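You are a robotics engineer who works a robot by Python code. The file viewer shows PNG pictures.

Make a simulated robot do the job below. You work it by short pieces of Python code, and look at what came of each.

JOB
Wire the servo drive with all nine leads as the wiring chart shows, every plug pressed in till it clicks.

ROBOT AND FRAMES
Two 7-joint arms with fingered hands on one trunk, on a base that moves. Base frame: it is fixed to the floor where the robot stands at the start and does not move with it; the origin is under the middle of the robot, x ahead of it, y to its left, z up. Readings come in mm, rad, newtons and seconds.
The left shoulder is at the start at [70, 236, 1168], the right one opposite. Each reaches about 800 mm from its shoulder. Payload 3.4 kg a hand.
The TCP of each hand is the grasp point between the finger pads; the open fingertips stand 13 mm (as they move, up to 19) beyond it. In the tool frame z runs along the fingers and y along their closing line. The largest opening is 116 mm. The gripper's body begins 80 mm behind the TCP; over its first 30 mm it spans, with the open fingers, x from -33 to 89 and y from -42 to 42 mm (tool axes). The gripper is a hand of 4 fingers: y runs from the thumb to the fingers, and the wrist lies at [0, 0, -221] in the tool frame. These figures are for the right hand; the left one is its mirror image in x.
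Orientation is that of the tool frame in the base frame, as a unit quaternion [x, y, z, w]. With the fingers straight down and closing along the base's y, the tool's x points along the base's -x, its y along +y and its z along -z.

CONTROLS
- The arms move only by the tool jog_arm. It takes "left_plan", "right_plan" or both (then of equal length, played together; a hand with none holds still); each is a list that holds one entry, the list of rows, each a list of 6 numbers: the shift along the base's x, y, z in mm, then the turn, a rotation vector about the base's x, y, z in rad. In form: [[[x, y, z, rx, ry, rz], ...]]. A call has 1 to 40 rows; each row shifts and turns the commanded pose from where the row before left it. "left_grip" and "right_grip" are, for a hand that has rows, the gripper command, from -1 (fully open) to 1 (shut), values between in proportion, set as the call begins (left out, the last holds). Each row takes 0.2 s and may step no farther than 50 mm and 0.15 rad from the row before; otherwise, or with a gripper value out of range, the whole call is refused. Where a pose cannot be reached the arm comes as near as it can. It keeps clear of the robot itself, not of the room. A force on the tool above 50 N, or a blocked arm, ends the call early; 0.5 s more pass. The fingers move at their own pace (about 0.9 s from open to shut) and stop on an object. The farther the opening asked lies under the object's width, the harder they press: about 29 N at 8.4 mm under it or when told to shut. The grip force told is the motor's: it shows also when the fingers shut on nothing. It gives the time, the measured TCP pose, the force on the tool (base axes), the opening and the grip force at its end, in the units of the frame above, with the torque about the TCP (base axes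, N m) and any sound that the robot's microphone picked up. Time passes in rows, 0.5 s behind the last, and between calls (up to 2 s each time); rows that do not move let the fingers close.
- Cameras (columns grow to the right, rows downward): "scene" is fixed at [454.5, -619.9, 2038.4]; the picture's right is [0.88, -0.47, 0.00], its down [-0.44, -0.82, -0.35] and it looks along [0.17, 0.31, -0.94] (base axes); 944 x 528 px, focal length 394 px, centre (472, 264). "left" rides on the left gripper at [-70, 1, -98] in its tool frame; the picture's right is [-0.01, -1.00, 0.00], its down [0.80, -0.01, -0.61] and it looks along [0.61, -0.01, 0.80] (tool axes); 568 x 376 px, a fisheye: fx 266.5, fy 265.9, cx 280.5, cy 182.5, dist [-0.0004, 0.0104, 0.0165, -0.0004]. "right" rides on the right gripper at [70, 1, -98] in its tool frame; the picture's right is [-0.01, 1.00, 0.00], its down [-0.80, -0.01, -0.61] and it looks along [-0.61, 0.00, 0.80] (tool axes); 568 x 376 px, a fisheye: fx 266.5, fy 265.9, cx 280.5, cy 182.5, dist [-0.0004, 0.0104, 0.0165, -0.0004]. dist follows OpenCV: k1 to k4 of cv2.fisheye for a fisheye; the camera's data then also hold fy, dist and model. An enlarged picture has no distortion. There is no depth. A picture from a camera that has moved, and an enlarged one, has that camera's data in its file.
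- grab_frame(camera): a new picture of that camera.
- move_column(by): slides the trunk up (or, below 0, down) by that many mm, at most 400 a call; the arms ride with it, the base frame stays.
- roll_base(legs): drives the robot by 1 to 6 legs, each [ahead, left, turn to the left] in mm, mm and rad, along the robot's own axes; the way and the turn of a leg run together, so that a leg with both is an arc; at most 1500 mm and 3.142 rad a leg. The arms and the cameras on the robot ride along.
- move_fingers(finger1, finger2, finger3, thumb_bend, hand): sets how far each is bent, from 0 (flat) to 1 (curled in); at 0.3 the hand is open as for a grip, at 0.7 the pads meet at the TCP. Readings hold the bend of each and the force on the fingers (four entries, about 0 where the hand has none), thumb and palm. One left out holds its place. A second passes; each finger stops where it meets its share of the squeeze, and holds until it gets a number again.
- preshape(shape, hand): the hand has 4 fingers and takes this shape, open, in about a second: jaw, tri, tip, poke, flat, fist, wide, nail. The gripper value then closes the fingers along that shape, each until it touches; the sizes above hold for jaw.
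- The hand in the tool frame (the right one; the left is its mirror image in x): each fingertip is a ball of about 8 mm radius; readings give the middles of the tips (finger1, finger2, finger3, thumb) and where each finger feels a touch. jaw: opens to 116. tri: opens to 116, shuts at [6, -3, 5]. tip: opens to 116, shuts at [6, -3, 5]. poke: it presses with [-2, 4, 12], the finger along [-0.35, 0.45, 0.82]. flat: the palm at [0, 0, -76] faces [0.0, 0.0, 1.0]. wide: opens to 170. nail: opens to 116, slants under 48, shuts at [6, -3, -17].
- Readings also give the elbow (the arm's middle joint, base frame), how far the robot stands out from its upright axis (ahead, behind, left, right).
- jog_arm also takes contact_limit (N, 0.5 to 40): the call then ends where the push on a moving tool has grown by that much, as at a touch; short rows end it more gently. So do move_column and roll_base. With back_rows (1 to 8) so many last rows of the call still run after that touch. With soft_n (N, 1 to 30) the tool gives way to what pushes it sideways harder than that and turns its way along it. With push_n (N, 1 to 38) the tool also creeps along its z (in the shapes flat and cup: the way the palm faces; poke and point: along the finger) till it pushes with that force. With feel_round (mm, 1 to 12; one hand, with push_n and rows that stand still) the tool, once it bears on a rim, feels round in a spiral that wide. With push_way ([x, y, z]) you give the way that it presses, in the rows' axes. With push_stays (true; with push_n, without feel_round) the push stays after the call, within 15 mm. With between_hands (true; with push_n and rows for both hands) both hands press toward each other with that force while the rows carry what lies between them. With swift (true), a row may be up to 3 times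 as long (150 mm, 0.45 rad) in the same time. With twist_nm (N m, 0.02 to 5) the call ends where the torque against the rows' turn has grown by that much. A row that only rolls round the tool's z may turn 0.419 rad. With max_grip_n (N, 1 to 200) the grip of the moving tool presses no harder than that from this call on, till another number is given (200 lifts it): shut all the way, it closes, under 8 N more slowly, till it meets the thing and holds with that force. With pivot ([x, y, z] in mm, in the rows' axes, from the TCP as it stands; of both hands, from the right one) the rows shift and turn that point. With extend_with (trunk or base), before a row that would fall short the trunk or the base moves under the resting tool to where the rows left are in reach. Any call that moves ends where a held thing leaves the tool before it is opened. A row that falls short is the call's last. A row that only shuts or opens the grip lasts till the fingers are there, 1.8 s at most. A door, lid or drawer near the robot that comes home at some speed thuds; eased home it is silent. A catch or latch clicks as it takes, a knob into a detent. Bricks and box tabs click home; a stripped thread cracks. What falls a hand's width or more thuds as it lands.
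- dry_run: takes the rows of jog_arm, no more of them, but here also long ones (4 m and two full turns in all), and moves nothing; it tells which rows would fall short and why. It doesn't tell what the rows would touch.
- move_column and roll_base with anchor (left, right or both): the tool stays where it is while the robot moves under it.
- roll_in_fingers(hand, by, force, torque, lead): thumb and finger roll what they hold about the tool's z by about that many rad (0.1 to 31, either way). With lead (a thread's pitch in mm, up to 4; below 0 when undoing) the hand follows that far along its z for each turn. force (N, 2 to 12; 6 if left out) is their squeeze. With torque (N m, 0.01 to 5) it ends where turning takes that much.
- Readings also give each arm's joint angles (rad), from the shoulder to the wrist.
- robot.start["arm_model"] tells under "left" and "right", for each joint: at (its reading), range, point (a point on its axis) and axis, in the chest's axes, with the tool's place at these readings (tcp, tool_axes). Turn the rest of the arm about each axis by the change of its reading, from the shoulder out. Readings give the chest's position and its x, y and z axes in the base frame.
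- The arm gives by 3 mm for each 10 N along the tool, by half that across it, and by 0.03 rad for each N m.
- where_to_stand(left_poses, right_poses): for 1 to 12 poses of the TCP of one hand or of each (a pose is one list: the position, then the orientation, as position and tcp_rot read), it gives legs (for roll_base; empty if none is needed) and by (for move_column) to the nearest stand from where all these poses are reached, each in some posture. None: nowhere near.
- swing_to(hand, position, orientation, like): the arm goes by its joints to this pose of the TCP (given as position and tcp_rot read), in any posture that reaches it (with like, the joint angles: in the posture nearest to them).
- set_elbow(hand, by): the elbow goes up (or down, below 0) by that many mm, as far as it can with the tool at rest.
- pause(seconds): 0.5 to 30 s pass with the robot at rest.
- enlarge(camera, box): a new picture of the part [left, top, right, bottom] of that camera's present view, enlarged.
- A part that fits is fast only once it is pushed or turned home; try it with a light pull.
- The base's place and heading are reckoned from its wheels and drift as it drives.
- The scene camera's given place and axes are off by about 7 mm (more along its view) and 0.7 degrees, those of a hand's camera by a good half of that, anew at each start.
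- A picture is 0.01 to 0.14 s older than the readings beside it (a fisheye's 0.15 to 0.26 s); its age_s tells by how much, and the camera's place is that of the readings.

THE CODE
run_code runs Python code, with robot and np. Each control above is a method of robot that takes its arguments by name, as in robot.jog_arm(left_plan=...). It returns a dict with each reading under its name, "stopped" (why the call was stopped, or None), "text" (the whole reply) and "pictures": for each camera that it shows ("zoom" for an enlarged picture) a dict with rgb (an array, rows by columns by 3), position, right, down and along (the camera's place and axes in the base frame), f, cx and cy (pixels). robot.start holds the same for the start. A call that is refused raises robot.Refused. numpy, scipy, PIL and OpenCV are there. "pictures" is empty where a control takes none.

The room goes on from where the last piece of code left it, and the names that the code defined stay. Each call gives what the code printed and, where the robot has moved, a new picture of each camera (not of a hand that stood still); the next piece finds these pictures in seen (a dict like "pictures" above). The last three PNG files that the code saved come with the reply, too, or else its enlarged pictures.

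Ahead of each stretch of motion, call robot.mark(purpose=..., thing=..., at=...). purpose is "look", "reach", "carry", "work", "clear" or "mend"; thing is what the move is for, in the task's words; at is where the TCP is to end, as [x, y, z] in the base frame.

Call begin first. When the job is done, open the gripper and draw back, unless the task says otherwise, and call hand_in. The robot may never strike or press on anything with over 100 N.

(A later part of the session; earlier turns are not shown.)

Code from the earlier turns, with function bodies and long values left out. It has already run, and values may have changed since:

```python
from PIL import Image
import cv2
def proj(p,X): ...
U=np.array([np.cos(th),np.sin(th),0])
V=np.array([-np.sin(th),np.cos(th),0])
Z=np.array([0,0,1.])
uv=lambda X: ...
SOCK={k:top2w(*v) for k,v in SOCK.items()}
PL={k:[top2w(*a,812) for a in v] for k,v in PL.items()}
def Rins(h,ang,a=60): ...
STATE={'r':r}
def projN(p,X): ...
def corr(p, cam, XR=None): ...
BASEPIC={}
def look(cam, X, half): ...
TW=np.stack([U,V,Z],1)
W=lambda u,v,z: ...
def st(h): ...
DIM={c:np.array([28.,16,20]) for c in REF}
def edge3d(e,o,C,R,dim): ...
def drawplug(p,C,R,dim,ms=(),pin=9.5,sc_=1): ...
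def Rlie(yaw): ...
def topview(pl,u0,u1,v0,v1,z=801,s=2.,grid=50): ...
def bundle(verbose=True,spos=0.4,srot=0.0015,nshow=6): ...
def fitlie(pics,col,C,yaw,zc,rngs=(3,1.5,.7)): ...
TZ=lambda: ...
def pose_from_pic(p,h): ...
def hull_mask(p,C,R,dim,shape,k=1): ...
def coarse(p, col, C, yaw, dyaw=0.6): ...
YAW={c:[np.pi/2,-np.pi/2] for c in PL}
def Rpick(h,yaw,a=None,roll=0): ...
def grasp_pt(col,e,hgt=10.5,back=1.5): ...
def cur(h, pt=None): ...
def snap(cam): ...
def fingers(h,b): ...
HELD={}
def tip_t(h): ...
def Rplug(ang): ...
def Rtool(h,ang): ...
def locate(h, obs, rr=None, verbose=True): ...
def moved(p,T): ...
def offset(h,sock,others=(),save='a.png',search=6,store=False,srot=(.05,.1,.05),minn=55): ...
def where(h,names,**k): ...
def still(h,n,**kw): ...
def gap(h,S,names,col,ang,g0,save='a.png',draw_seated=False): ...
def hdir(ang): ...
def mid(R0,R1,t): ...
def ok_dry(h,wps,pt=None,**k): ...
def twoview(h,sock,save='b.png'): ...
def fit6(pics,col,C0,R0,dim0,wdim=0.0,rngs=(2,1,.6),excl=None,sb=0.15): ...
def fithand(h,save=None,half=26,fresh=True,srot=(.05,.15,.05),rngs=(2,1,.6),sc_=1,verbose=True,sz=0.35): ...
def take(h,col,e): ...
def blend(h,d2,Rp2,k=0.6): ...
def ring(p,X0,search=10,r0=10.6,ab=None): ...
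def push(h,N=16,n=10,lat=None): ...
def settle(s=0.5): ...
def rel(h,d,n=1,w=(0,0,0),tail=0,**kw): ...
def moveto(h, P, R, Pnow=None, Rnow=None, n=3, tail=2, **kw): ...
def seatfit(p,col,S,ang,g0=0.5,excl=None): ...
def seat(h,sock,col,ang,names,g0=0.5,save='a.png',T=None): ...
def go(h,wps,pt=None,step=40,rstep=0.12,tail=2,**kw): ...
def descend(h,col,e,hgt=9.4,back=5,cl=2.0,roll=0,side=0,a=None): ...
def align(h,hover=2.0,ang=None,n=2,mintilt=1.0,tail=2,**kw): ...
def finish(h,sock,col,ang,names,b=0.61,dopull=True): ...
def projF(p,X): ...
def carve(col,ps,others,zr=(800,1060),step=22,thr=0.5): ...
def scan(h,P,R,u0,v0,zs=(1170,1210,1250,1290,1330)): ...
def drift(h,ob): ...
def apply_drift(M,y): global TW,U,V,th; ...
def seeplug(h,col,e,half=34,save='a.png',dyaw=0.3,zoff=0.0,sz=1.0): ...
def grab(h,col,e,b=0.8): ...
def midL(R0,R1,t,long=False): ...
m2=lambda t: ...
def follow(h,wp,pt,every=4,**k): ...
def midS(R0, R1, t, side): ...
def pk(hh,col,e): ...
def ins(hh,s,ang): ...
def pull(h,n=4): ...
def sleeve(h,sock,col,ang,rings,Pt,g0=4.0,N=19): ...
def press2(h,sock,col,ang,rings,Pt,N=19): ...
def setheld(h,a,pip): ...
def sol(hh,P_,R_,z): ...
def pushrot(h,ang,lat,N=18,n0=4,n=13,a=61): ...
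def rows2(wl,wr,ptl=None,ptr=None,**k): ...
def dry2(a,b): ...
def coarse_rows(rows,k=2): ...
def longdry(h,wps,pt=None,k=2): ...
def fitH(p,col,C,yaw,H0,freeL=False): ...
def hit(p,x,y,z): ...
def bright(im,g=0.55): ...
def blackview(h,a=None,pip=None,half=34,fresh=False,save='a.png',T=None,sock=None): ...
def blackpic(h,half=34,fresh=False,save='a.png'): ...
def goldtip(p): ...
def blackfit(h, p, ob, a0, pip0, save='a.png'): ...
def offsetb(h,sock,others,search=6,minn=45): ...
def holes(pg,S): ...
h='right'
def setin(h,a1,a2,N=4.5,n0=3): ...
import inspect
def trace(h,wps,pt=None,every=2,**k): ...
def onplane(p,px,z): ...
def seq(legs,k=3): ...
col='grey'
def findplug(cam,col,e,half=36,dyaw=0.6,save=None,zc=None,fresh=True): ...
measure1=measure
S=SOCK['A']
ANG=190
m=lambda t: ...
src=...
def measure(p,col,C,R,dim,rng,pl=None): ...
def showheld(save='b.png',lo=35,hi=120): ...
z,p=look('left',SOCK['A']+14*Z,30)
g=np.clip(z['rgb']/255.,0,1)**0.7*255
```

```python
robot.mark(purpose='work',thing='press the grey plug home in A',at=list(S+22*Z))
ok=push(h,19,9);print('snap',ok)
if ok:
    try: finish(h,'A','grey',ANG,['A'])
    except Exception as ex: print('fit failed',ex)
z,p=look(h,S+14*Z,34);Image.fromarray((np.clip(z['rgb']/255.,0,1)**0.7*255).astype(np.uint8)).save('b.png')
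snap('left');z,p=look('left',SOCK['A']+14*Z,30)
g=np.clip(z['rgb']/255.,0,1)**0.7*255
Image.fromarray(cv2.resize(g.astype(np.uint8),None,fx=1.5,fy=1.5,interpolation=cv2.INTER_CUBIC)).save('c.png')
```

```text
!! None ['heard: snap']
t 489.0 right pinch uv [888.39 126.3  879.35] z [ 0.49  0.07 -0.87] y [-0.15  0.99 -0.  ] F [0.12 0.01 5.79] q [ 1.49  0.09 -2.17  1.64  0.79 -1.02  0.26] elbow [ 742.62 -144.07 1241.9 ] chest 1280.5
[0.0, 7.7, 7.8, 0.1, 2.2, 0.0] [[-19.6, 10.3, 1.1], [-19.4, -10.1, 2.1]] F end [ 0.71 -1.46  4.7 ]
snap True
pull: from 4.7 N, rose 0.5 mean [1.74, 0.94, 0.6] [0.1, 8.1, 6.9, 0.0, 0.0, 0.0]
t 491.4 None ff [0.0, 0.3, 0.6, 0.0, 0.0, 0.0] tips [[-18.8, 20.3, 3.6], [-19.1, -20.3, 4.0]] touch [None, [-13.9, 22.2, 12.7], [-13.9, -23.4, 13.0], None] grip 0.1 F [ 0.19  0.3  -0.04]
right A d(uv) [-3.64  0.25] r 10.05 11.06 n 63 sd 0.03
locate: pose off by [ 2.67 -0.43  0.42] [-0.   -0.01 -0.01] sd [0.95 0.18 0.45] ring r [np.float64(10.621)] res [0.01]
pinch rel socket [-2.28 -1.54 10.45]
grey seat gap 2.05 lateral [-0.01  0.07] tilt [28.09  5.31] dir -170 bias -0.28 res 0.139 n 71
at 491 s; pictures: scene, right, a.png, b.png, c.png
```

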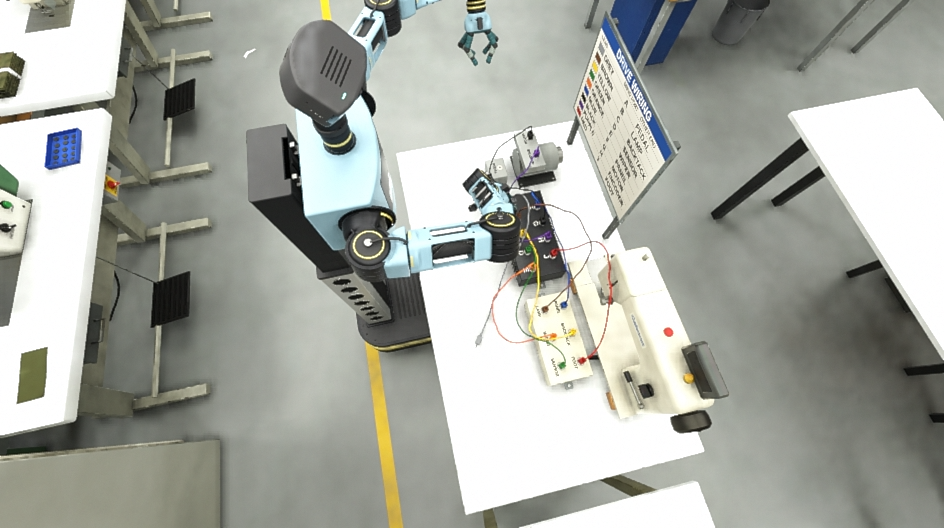

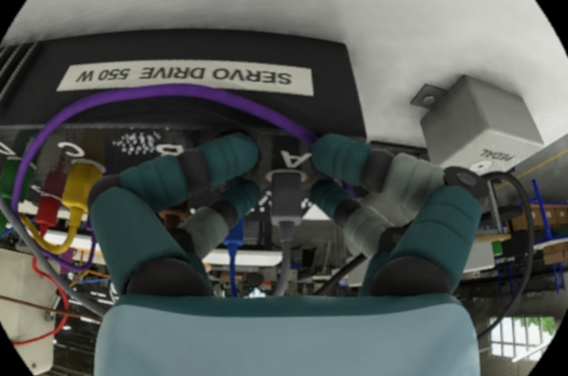

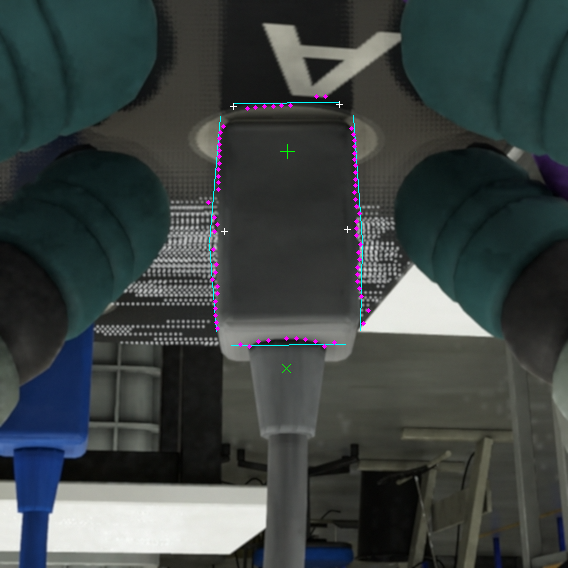

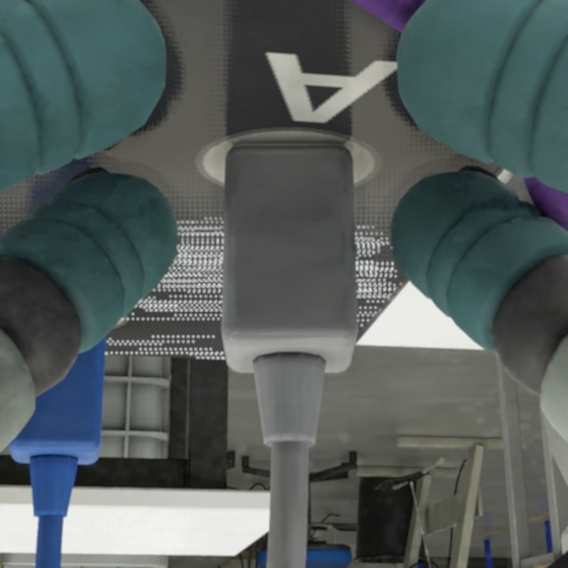

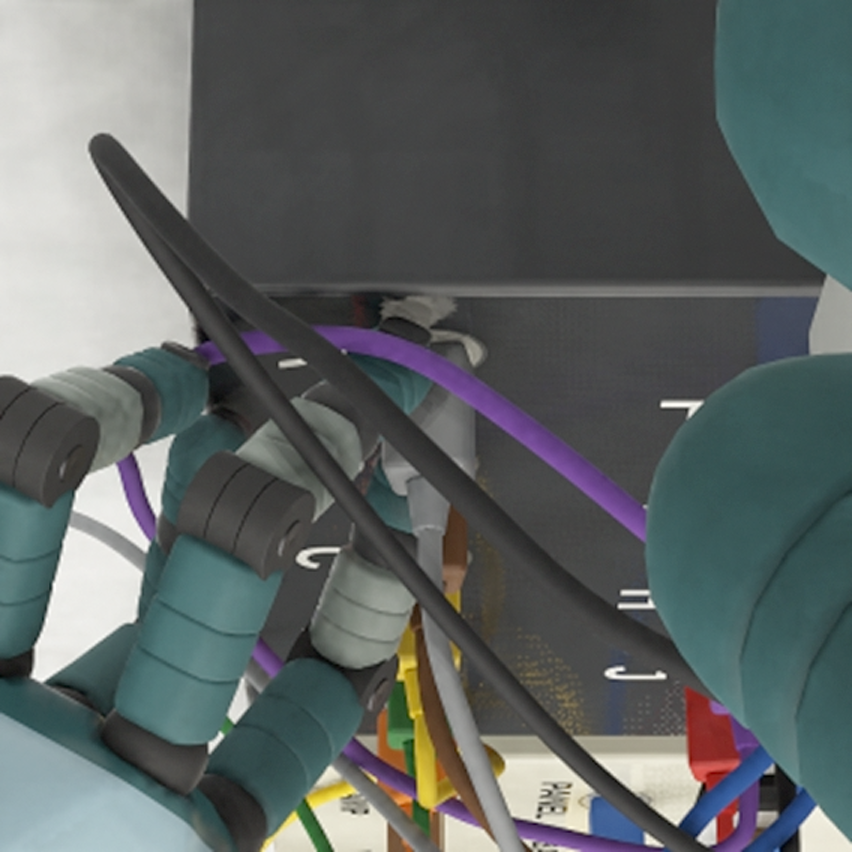

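```python
snap('scene');ps=corr(BASEPIC['scene'],'scene')
X0=onplane(ps,(478,341),807);print(uv(X0))
z,p=look('scene',X0,45);Image.fromarray(p['rgb']).save('a.png');pR=p
z,p=look('scene',W(760,-150,850),240);Image.fromarray(z['rgb']).save('b.png')
```

```text
[ 675.37 -286.12  807.  ]
at 491 s; pictures: a.png, b.png
```

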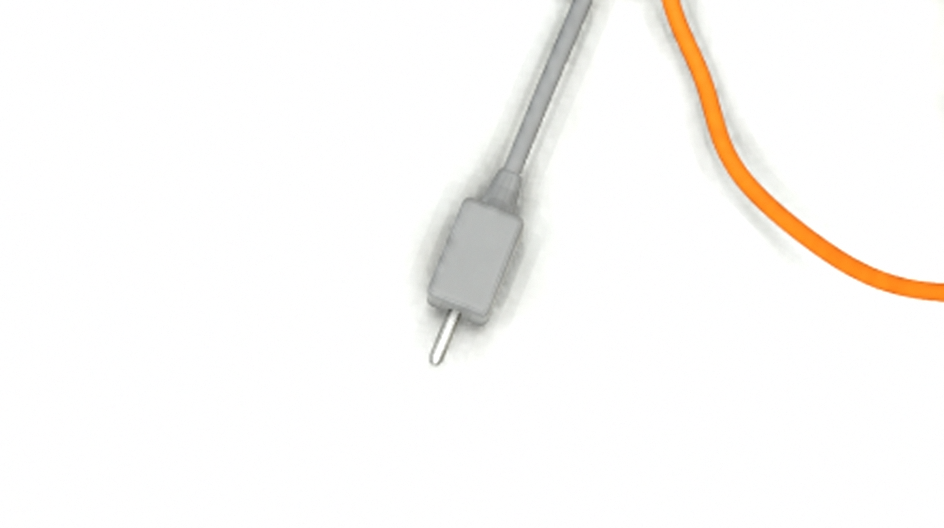

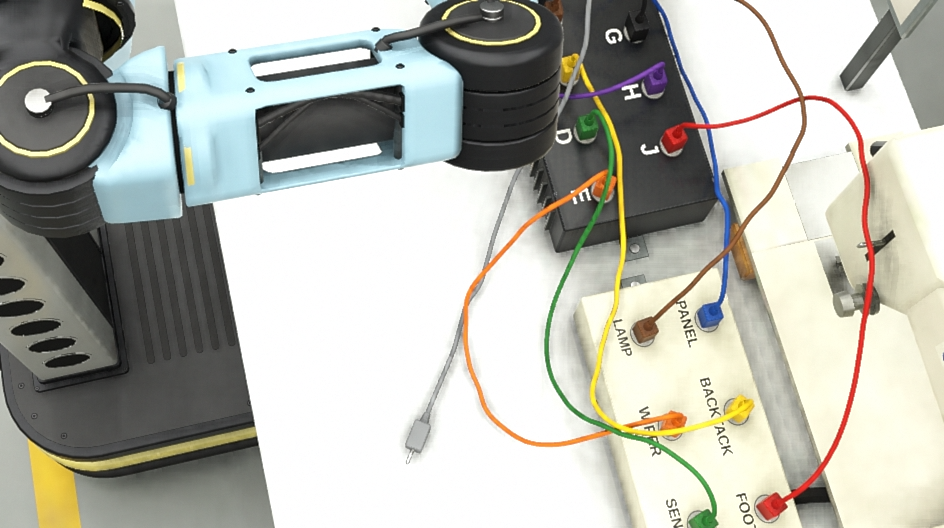

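```python
A_,B_=onplane(pR,(435,364),807),onplane(pR,(511,172),807);d_=(A_-B_);L_=np.linalg.norm(d_);d_/=L_
e=1;PL[col][e]=A_-d_*(14.2+12.84)+W(-1.5,-0.5,0);PL[col][e][2]=806.85;YAW[col][e]=np.arctan2(d_@V,d_@U);print(L_,uv(PL[col][e]),np.degrees(YAW[col][e]))
G=grasp_pt(col,e,9,6);Rg=Rpick(h,YAW[col][e]);P,R=cur(h);R00=R;m=lambda t:mid(R00,Rg,t)
print(sol(h,G,Rg,1284))
wp=[(P+W(-12,-2,50),R),(W(820,70,985),m(.12)),(W(745,-110,975),m(.6)),(G+85*Z+W(4,14,0),m(.97)),(G+26*Z,Rg)]
print(ok_dry(h,wp+[(G,Rg)]));trace(h,wp+[(G,Rg)])
print('wrist px at green pick',proj(ps,W(738,-305,937)),proj(ps,W(738+50,-305,937)))
RP=TW@Rins(h,235,59);PP=SOCK['PEDAL']+19*Z;m2=lambda t:mid(Rg,RP,t)
l4=[(G+W(-12,0,35),Rg),(W(660,-220,890),m2(.1)),(W(740,-10,970),m2(.5)),(W(820,200,1000),m2(.95)),(PP+80*Z,RP),(PP,RP)]
seq([wp+[(G,Rg)],l4],2)
```

```text
49.622872397251776 [ 677.11 -284.5   806.85] -124.86006263320316
m0.34 q4 1.4 q5 -2.1 q6 1.7 q7 1.4 | m0.31 q4 1.4 q5 1.0 q6 -1.7 q7 -1.7
20 rows: every row is in reach
True
0 pinch [884. 126. 897.] cam [757. 107. 942.] wrist [ 757.  106. 1084.] dsh 432
2 pinch [857. 112. 958.] cam [ 733.   91. 1011.] wrist [ 741.   96. 1152.] dsh 387
4 pinch [813.  59. 986.] cam [ 701.   37. 1059.] wrist [ 729.   55. 1196.] dsh 340
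6 pinch [789.  10. 985.] cam [ 694.  -12. 1080.] wrist [ 744.   26. 1207.] dsh 334
8 pinch [770. -41. 982.] cam [ 696.  -58. 1095.] wrist [ 764.   -2. 1205.] dsh 338
10 pinch [751. -94. 978.] cam [ 701. -103. 1104.] wrist [ 782.  -29. 1193.] dsh 347
12 pinch [ 727. -154.  966.] cam [ 701. -151. 1100.] wrist [ 790.  -60. 1164.] dsh 354
14 pinch [ 701. -220.  937.] cam [ 699. -203. 1072.] wrist [ 788.  -99. 1107.] dsh 369
16 pinch [ 685. -265.  894.] cam [ 705. -232. 1024.] wrist [ 789. -118. 1031.] dsh 410
18 pinch [ 681. -279.  825.] cam [ 706. -242.  953.] wrist [ 788. -126.  954.] dsh 460
19 pinch [ 681. -279.  809.] cam [ 706. -242.  938.] wrist [ 788. -126.  938.] dsh 471
wrist px at green pick [502.39 334.57] [519.7  330.61]
21 every row is in reach
at 491 s; pictures: scene
```

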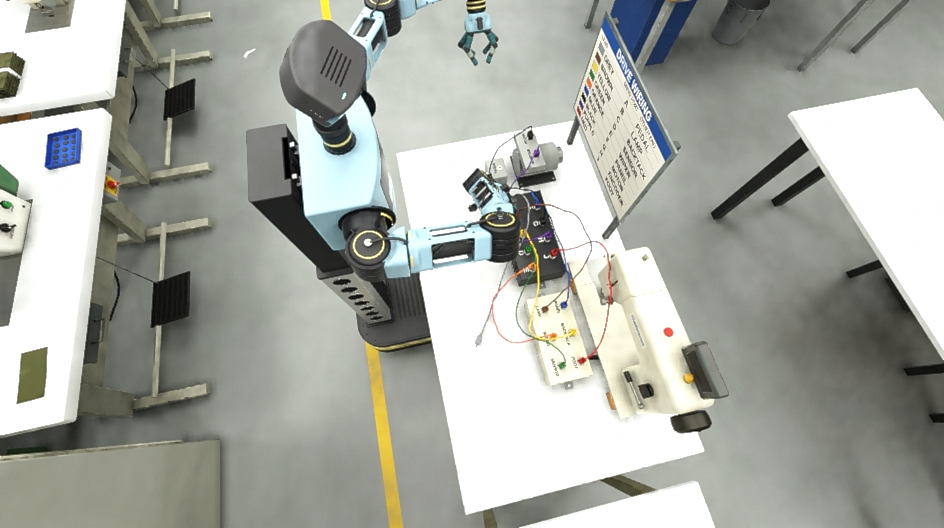

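```python
wp=[(P+W(-12,0,50),R),(W(815,75,985),m(.12)),(W(735,-110,972),m(.6)),(G+85*Z+W(0,14,0),m(.97)),(G+26*Z,Rg)]
if ok_dry(h,wp+[(G,Rg)]):
    robot.mark(purpose='reach',thing='grey plug (pedal end)',at=list(G))
    go(h,wp,tail=3);st(h)
    q,p=seeplug(h,col,e,half=40,sz=0.5)
```

```text
20 rows: every row is in reach
!! stopped in row 3 (right hand): the held thing left the tool; the commanded pose is now the measured one ['stopped in row 3 (right hand): the held thing left the tool; the commanded pose is now the measured one']
t 492.3 right pinch uv [885.38 126.75 892.72] z [ 0.49  0.07 -0.87] y [-0.16  0.99 -0.  ] F [-0.17 -0.88 -0.6 ] q [ 1.51  0.11 -2.15  1.69  0.81 -1.05  0.24] elbow [ 742.02 -151.28 1246.1 ] chest 1281.2
Traceback (most recent call last):
  File "code246", line 5, in <module>
    q,p=seeplug(h,col,e,half=40,sz=0.5)
        ~~~~~~~^^^^^^^^^^^^^^^^^^^^^^^^
  File "code91", line 3, in seeplug
    p,im=findplug(h,col,e,half=half,dyaw=dyaw);dim=DIM[col];pl=plugness(p['rgb'],col)
         ~~~~~~~~^^^^^^^^^^^^^^^^^^^^^^^^^^^^^
  File "code233", line 4, in findplug
    z,p=look(cam,PL[col][e],half);dim=DIM[col];o=p['position']
                                                 ~^^^^^^^^^^^^
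TypeError: 'NoneType' object is not subscriptable
at 492 s; pictures: scene, right
```

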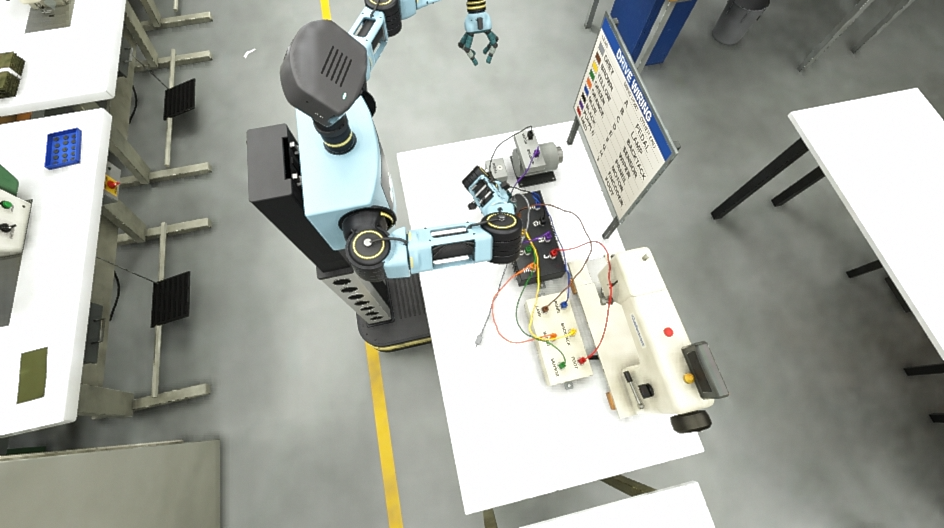

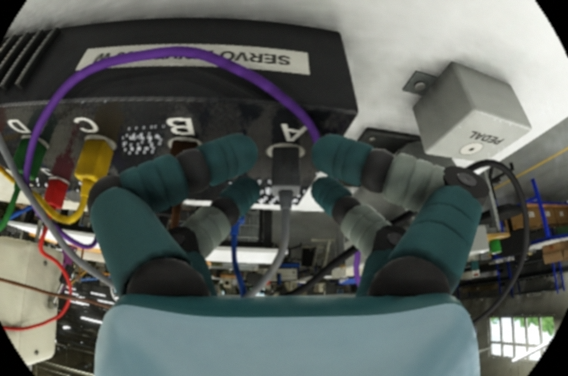

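```python
P,R=cur(h);R00=R;m=lambda t:mid(R00,Rg,t)
wp=[(P+W(-10,0,38),R),(W(815,75,985),m(.12)),(W(735,-110,972),m(.6)),(G+85*Z+W(0,14,0),m(.97)),(G+26*Z,Rg)]
if ok_dry(h,wp+[(G,Rg)]):
    robot.mark(purpose='reach',thing='grey plug (pedal end)',at=list(G))
    r=go(h,wp,tail=3);st(h)
    if not r['stopped']:q,p=seeplug(h,col,e,half=40,sz=0.5)
```

```text
20 rows: every row is in reach
t 497.2 right pinch uv [ 681.18 -279.98  833.46] z [-0.5  -0.71 -0.5 ] y [-0.82  0.57  0.  ] F [ 0.61 -0.05 -0.58] q [ 1.32  0.64 -2.34  1.59  1.44 -1.71 -1.43] elbow [ 694.41 -290.63 1209.6 ] chest 1280.5
grey right [ 674.86 -284.5   806.95] yaw -124.9 score 6.60
  fit [ 675.02 -284.34  807.01] yaw -125.0 bias 0.03 res 0.021 n 49 pinch in plug frame [-6.55  2.12 26.69]
at 497 s; pictures: scene, right, a.png
```

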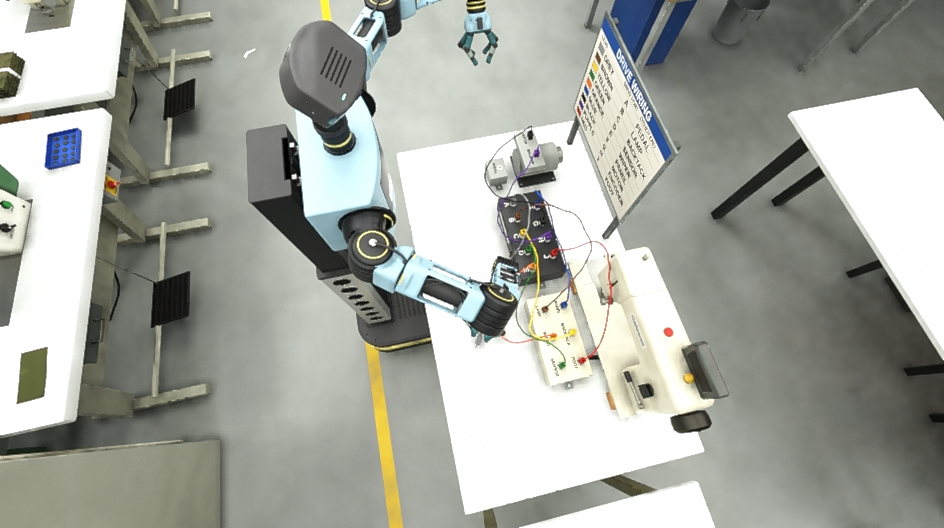

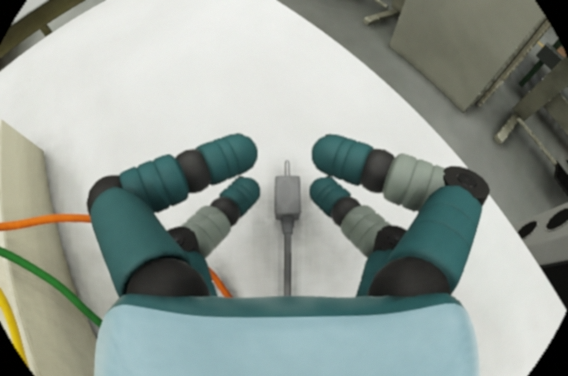

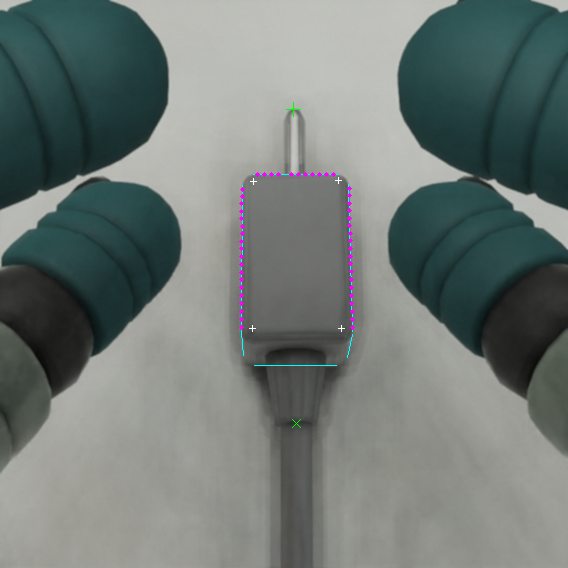

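```python
r=descend(h,col,e,hgt=9.9,back=5.0)
qs=[]
for i in range(2):
    q,p=seeplug(h,col,e,half=30,dyaw=0.05,sz=3);qs.append(q)
print(np.mean(qs,0))
```

```text
t 498.7 right pinch uv [ 675.94 -279.04  809.36] z [-0.5  -0.71 -0.5 ] y [-0.82  0.57  0.  ] F [-0.07 -0.12 -0.1 ] q [ 1.22  0.62 -2.27  1.5   1.38 -1.71 -1.44] elbow [ 682.37 -287.2  1181.9 ] chest 1282.0
[0.0, 0.1, 0.0, 0.0, 0.1, 0.0] None
grey right [ 674.77 -284.09  806.95] yaw -125.0 score 7.56
  fit [ 674.72 -284.24  806.56] yaw -125.1 bias -0.01 res 0.031 n 50 pinch in plug frame [-4.06 -0.99  2.53]
grey right [ 674.97 -283.99  806.95] yaw -125.1 score 6.92
  fit [ 674.73 -284.21  806.65] yaw -125.2 bias -0.00 res 0.020 n 50 pinch in plug frame [-4.03 -0.99  2.45]
[-4.04 -0.99  2.49]
at 499 s; pictures: scene, right, a.png
```

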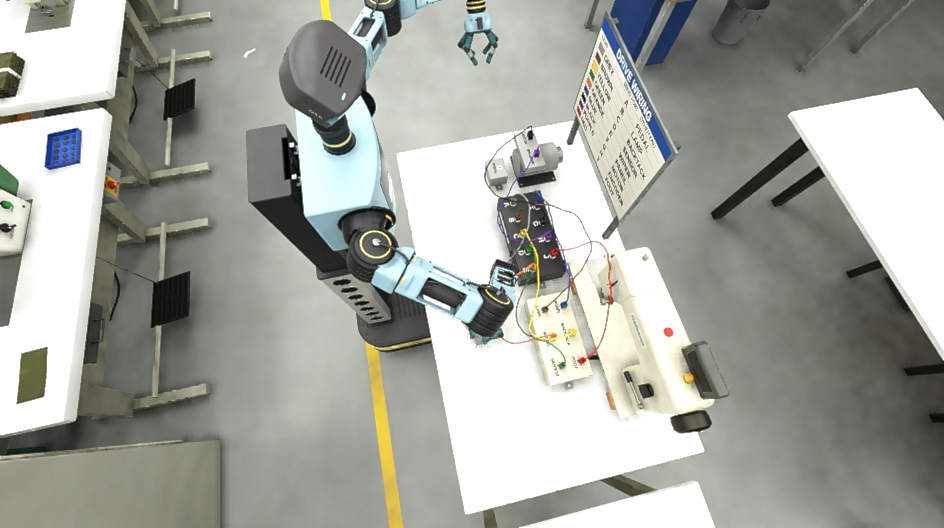

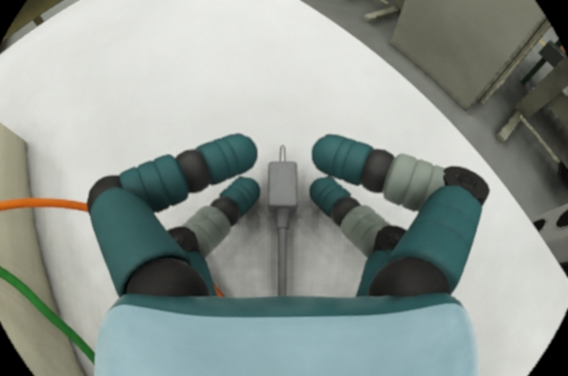

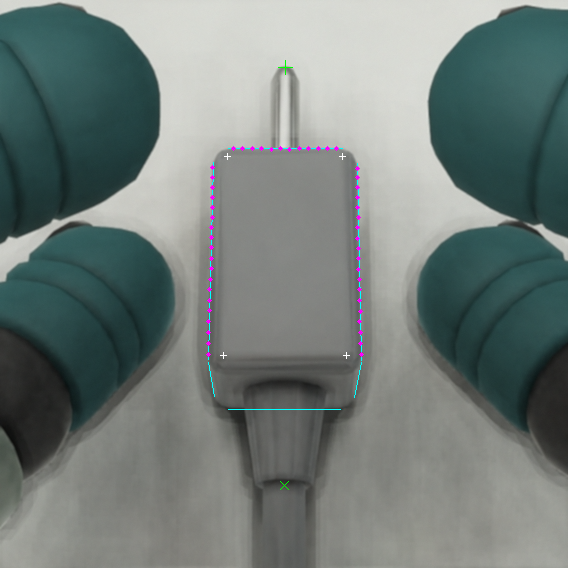

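```python
rel(h,Rlie(YAW[col][e])@np.array([-2.2,1.0,-0.5]),1,tail=1);print(STATE['r'][h+'_finger forces'])
q,p=seeplug(h,col,e,half=30,dyaw=0.05,sz=3)
if abs(q[1])<1.3 and 0.8<q[2]<3.0 and -7.5<q[0]<-3.8:
    grab(h,col,e);print(HELD[h]['pip'])
snap('scene');z,p=look('scene',W(860,170,880),200);Image.fromarray(z['rgb']).save('a.png')
snap('left');z,p=look('left',W(860,250,900),130);Image.fromarray(cv2.resize(z['rgb'][::-1,::-1].copy(),None,fx=1.4,fy=1.4)).save('c.png')
```

```text
[0.1, 0.0, 0.0, 0.1, 0.1, 0.0]
grey right [ 675.48 -284.46  806.95] yaw -125.2 score 7.04
  fit [ 675.63 -284.33  807.1 ] yaw -125.1 bias 0.00 res 0.026 n 50 pinch in plug frame [-5.43 -0.16  0.88]
t 500.3 None ff [0.0, 8.8, 9.0, 0.0, 0.0, 0.0] tips [[-19.2, 12.8, 2.5], [-19.1, -14.7, 2.7]] touch [None, [-17.7, 7.3, 3.5], [-18.3, -8.8, 2.8], None] grip 9.0 F [-0.11 -0.17  0.08]
grey right [ 675.38 -284.08  806.95] yaw -126.5 score 5.69
  fit [ 675.66 -283.85  807.85] yaw -126.3 bias -0.04 res 0.072 n 50 pinch in plug frame [-5.01 -0.15  0.13]
in hand grey shift [-0.06 -0.07  0.02] turn deg [-0.29 -0.    0.23] bias 0.01 res 0.018 n 33 | pinch in plug [-7.24  0.82  0.99] a 59.8
[-7.24  0.82  0.99]
at 500 s; pictures: scene, b.png, a.png, c.png
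```

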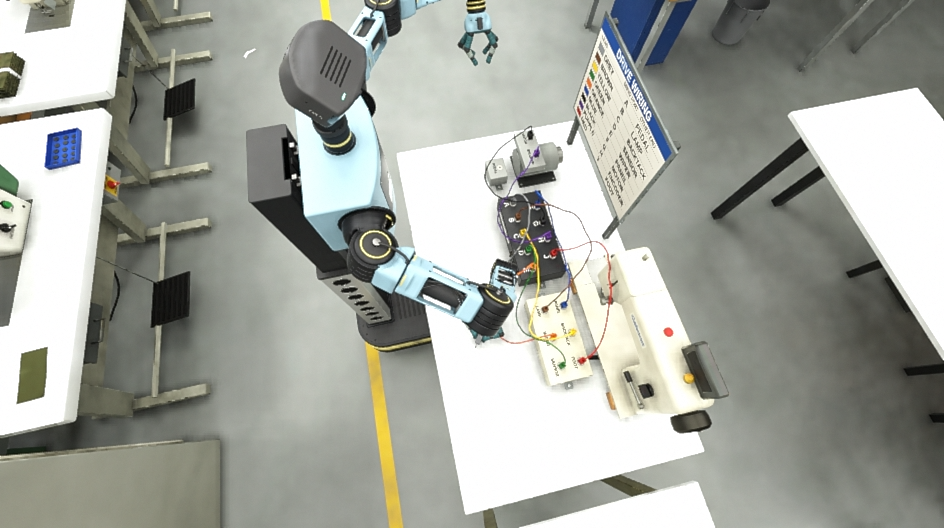

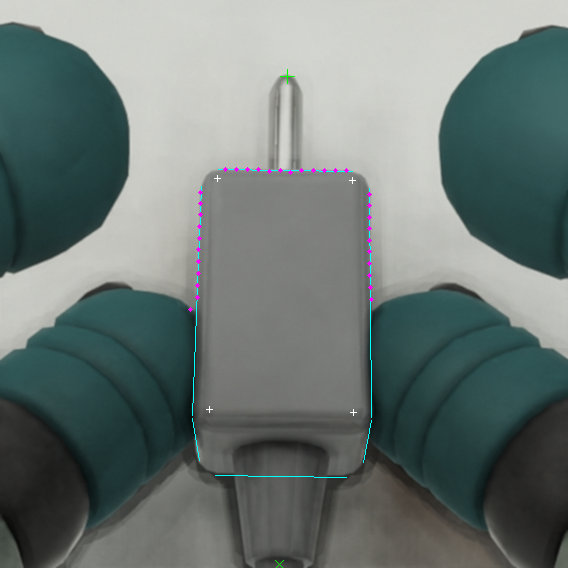

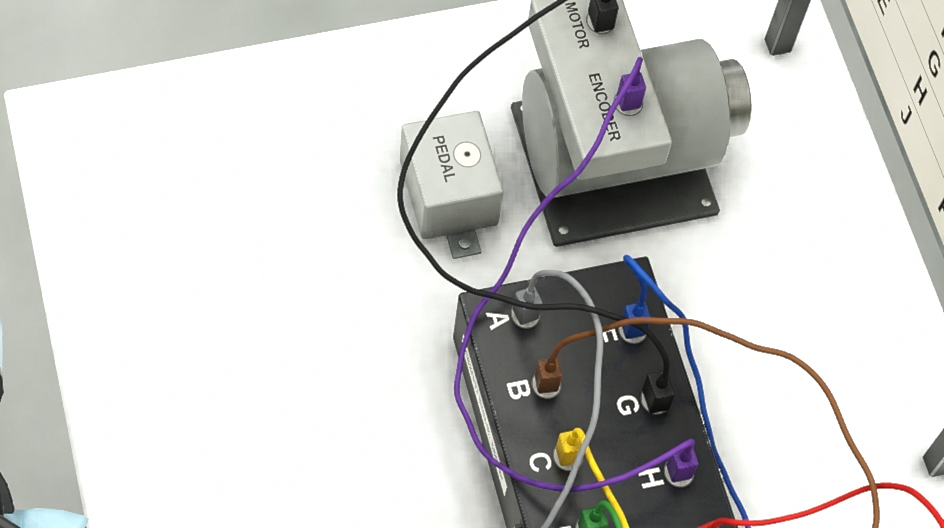

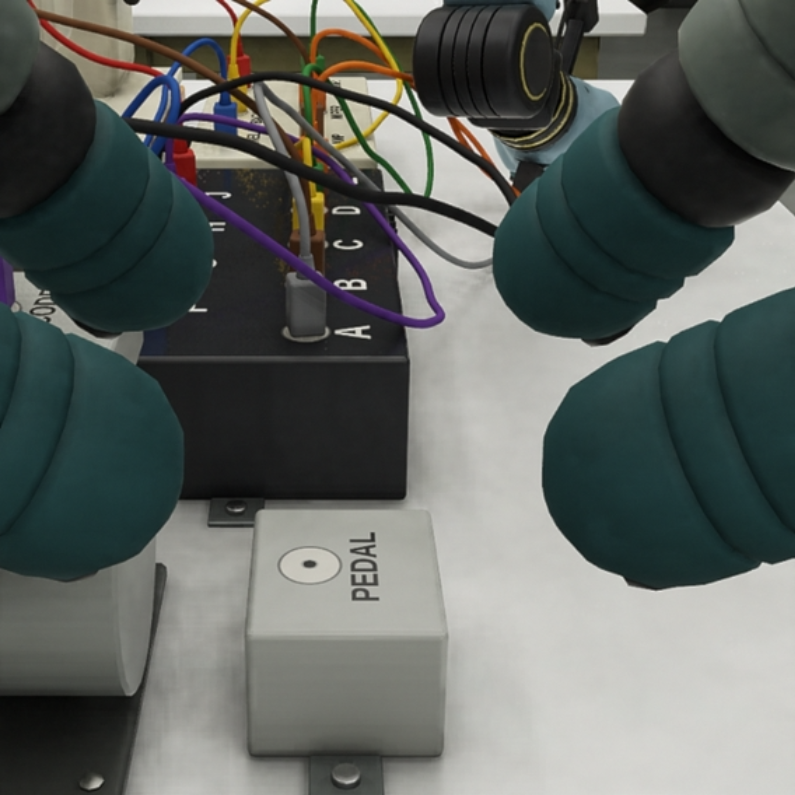

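```python
S=SOCK['PEDAL'];tp=tip_t(h);P,R=cur(h,tp);R00=R
def wpP(ang):
    Rt=Rtool(h,ang);m=lambda t:mid(R00,Rt,t)
    return [(P+W(-14,4,35),R),(W(645,-205,885),m(.12)),(W(695,10,910),m(.55)),(W(750,225,900),m(.95)),(W(830,278,882),Rt),(S+22*Z+W(-10,-1,0),Rt),(S+8*Z,Rt)]
for a_ in (195,205,215,225):
    print(a_,ok_dry(h,wpP(a_),tp,step=36))
trace(h,wpP(205),tp,step=36)
```

```text
23 rows: every row is in reach
195 True
23 rows: every row is in reach
205 True
23 rows: every row is in reach
215 True
23 rows: every row is in reach
225 True
0 pinch [ 673. -279.  824.] cam [ 698. -242.  953.] wrist [ 779. -127.  954.] dsh 454
2 pinch [ 666. -252.  867.] cam [ 684. -221.  999.] wrist [ 767. -107. 1010.] dsh 408
4 pinch [ 666. -176.  893.] cam [ 671. -158. 1028.] wrist [ 756.  -48. 1057.] dsh 379
6 pinch [ 675. -112.  912.] cam [ 658. -111. 1047.] wrist [ 741.  -12. 1104.] dsh 353
8 pinch [693. -46. 926.] cam [ 653.  -62. 1056.] wrist [ 730.   23. 1139.] dsh 343
10 pinch [710.  18. 935.] cam [ 649.  -12. 1053.] wrist [ 713.   56. 1159.] dsh 341
12 pinch [721.  86. 938.] cam [ 641.   46. 1040.] wrist [ 691.   96. 1162.] dsh 350
14 pinch [732. 156. 937.] cam [ 635.  108. 1020.] wrist [ 667.  140. 1154.] dsh 371
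16 pinch [748. 215. 934.] cam [637. 163. 994.] wrist [ 649.  176. 1135.] dsh 398
18 pinch [790. 260. 925.] cam [674. 208. 974.] wrist [ 675.  212. 1115.] dsh 446
20 pinch [857. 283. 911.] cam [739. 230. 955.] wrist [ 737.  232. 1096.] dsh 500
22 pinch [890. 287. 890.] cam [772. 234. 934.] wrist [ 770.  236. 1076.] dsh 529
at 500 s; pictures: scene
```

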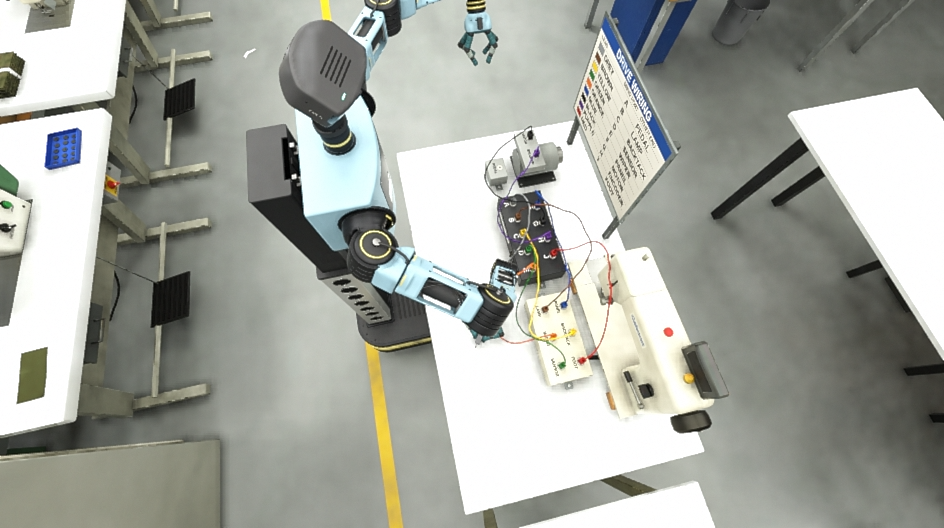

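```python
ANG=205;wp=wpP(ANG);Rt=Rtool(h,ANG)
if ok_dry(h,wp+[(S-20*Z,Rt)],tp,step=36):
    robot.mark(purpose='carry',thing='grey plug to PEDAL',at=list(S+40*Z))
    r=go(h,wp,tp,step=36,tail=3);st(h);print(r[h+'_finger forces'])
    if not r['stopped']:
        try:d=offset(h,'PEDAL',[],minn=40,srot=(.05,.15,.05))
        except Exception as ex:print('fit failed',ex)
        snap('left');z,pl_=look('left',S+14*Z,30)
        g=np.clip(z['rgb']/255.,0,1)*255
        Image.fromarray(cv2.resize(g.astype(np.uint8),None,fx=1.5,fy=1.5,interpolation=cv2.INTER_CUBIC)).save('b.png')
        print(projN(pl_,S)*1.5,projN(pl_,S+W(1,0,0))*1.5,projN(pl_,S+W(0,0,1))*1.5)
```

```text
24 rows: every row is in reach
t 505.6 right pinch uv [888.66 288.49 889.12] z [ 0.46  0.2  -0.86] y [-0.42  0.91 -0.02] F [ 0.35  0.22 -0.87] q [ 1.2  -0.26 -1.86  1.1   0.79 -1.03 -0.33] elbow [ 707.11  -44.52 1181.  ] chest 1282.3
[0.0, 8.7, 8.8, 0.0, 0.0, 0.0]
right PEDAL d(uv) [-0.79  1.26] r 10.17 11.19 n 90 sd 0.02
locate: pose off by [ 1.62 -0.87 -0.63] [-0.02 -0.03 -0.02] sd [0.37 0.12 0.26] ring r [np.float64(10.595)] res [0.0]
in hand grey shift [-0.2   0.15 -0.  ] turn deg [ 1.71 -3.44 -0.37] bias -0.10 res 0.072 n 37 | pinch in plug [-7.04  0.67  0.98] a 56.4
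OFFSET tip-PEDAL uv [1.52 0.05 8.07] tilt deg [-3.3  -0.91] plug z dir -156.6
[431.11 342.04] [437.95 342.05] [431.13 347.9 ]
at 506 s; pictures: scene, right, a.png, b.png
```

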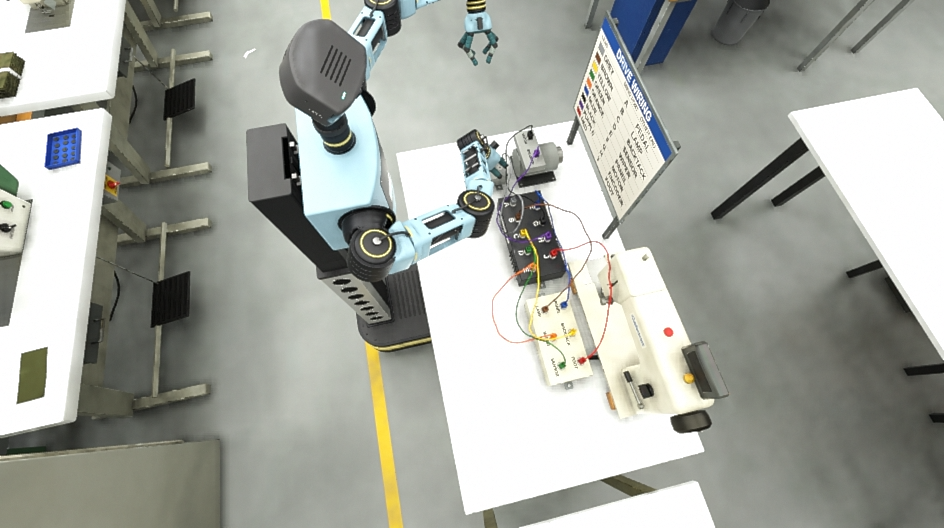

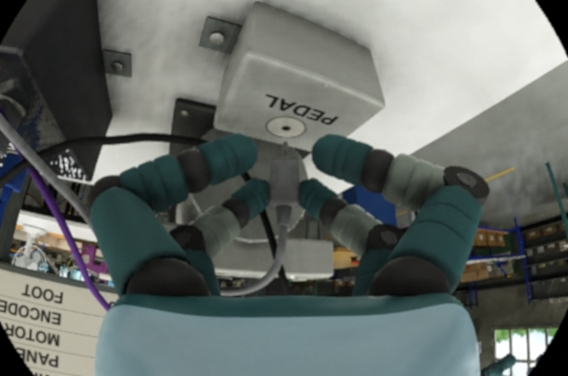

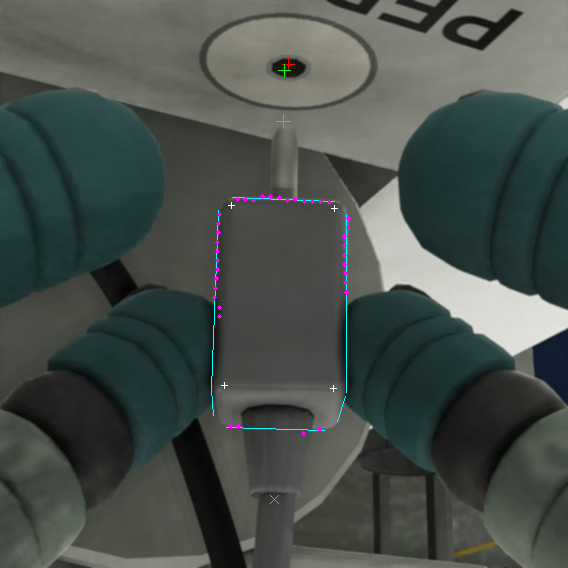

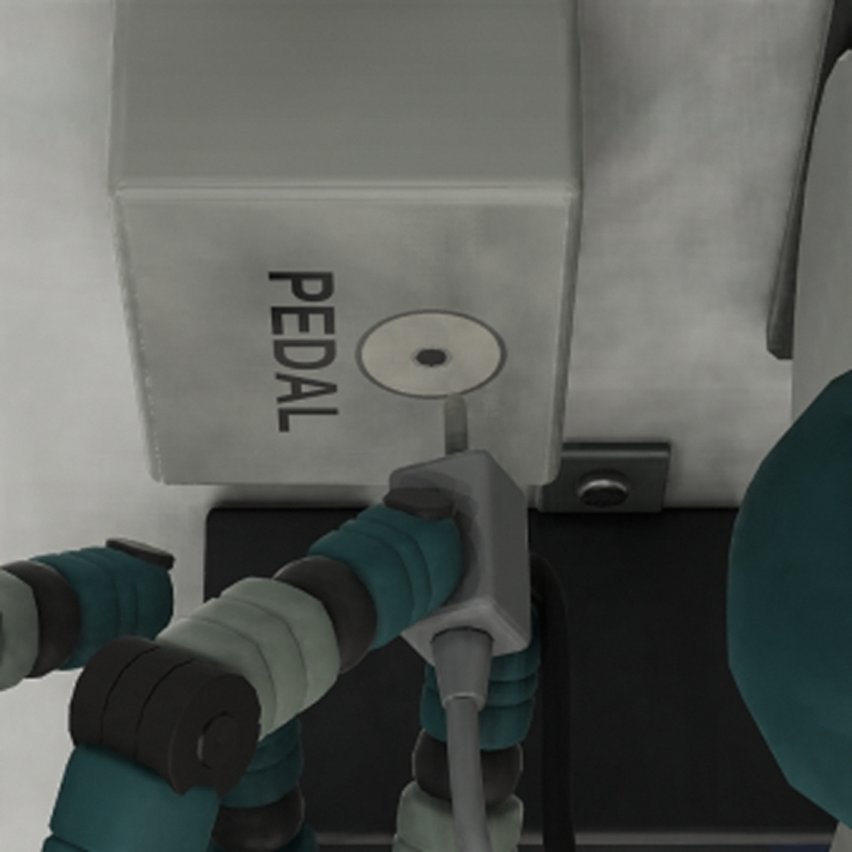

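```python
robot.mark(purpose='work',thing='set the grey plug into PEDAL',at=list(S+30*Z))
s=setin(h,[-3.3,-1.0],[-0.6,-0.3],n0=4)
z,p=look(h,S+14*Z,34);Image.fromarray(z['rgb']).save('a.png')
snap('left');z,pl_=look('left',S+14*Z,30)
Image.fromarray(cv2.resize(z['rgb'],None,fx=1.5,fy=1.5,interpolation=cv2.INTER_CUBIC)).save('b.png')
```

```text
t 508.0 right pinch uv [884.77 287.11 879.36] z [ 0.46  0.2  -0.86] y [-0.42  0.91 -0.02] F [ 0.01 -0.1  -0.08] q [ 1.18 -0.27 -1.88  1.09  0.76 -1.02 -0.31] elbow [ 701.35  -45.07 1174.7 ] chest 1282.3
sunk 9.8 [ 0.13 -0.48  1.1 ]
at 508 s; pictures: scene, right, a.png, b.png
```

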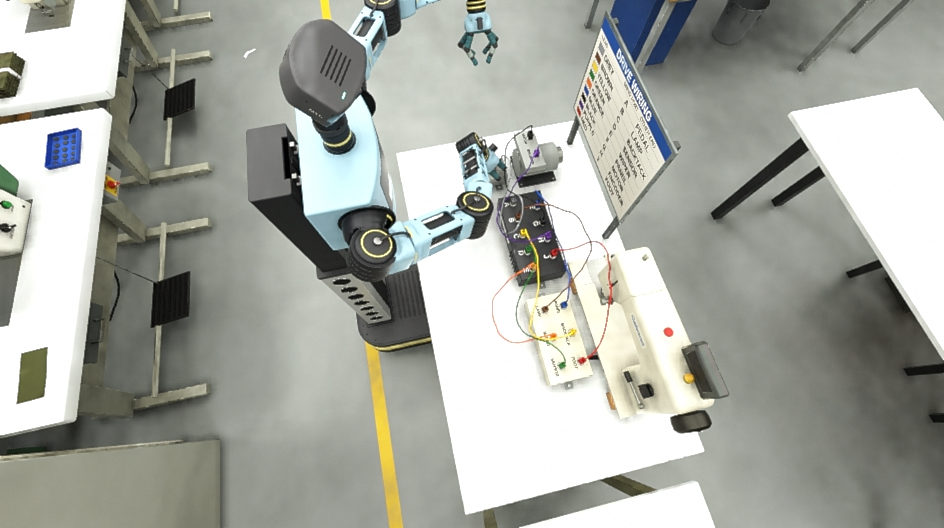

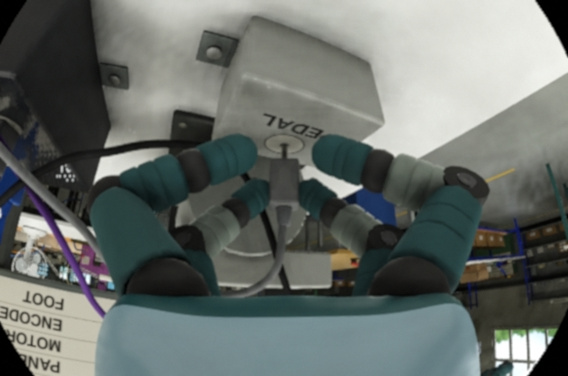

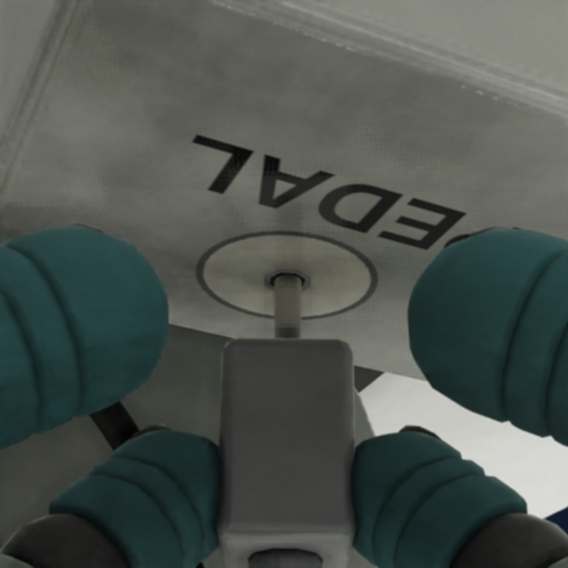

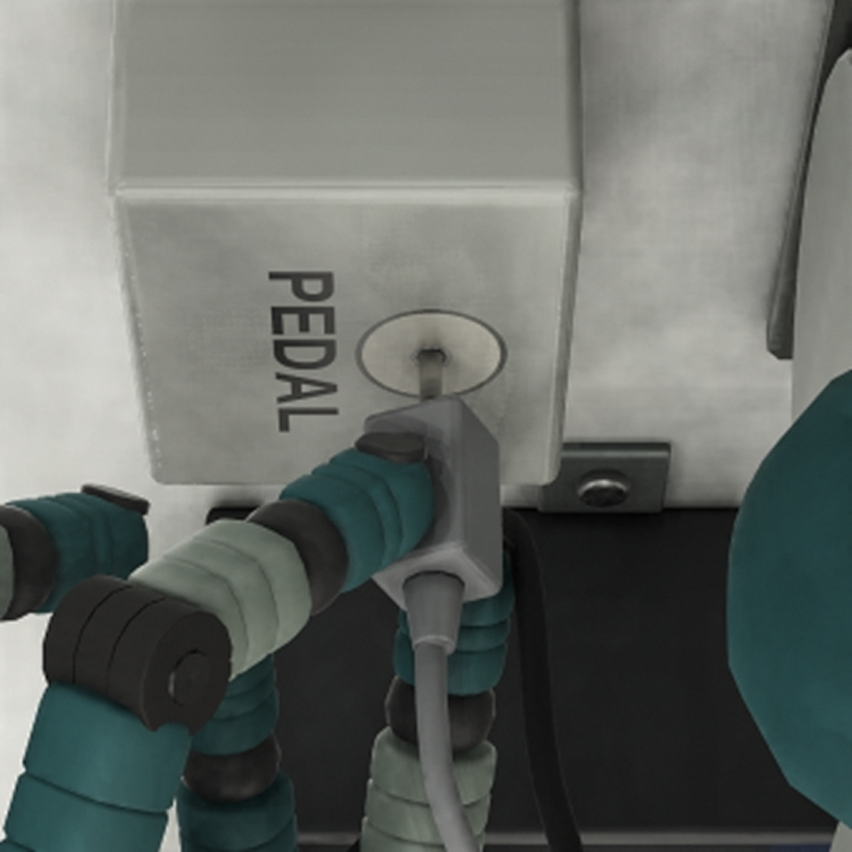

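```python
robot.mark(purpose='work',thing='press the grey plug home in PEDAL',at=list(S+22*Z))
ok=push(h,19,9);print('snap',ok)
if ok:
    try: finish(h,'PEDAL','grey',ANG,['PEDAL'])
    except Exception as ex: print('fit failed',ex)
snap(h);z,p=look(h,S+14*Z,34);Image.fromarray(z['rgb']).save('b.png')
snap('left');z,pl_=look('left',S+14*Z,30)
Image.fromarray(cv2.resize(z['rgb'],None,fx=1.5,fy=1.5,interpolation=cv2.INTER_CUBIC)).save('c.png')
```

```text
!! None ['heard: snap']
t 510.1 right pinch uv [885.04 287.91 865.18] z [ 0.47  0.2  -0.86] y [-0.42  0.91 -0.02] F [-0.19 -0.39  7.69] q [ 1.14 -0.28 -1.89  1.04  0.74 -0.99 -0.31] elbow [ 699.17  -41.31 1166.5 ] chest 1281.0
[0.0, 11.6, 11.8, 0.0, 0.0, 0.0] [[-19.3, 12.3, 1.8], [-19.1, -14.7, 2.7]] F end [-0.13  0.48 10.7 ]
snap True
pull: from 10.7 N, rose 0.9 mean [-0.08, 0.47, 1.84] [0.0, 10.4, 9.7, 0.1, 0.1, 0.0]
t 512.4 None ff [0.1, 0.1, 0.0, 0.1, 0.0, 0.0] tips [[-19.0, 21.2, 3.9], [-19.1, -21.9, 3.6]] touch None grip 0.1 F [0.2  0.34 0.27]
right PEDAL d(uv) [-1.72  1.44] r 10.12 11.13 n 63 sd 0.02
locate: pose off by [ 1.85 -1.4  -0.06] [-0.01 -0.01 -0.03] sd [0.92 0.22 0.48] ring r [np.float64(10.606)] res [0.01]
pinch rel socket [-0.97 -0.61 16.81]
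grey seat gap 1.50 lateral [ 0.03 -0.08] tilt [24.44 10.99] dir -156 bias -0.31 res 0.160 n 78
at 512 s; pictures: scene, right, a.png, b.png, c.png
```

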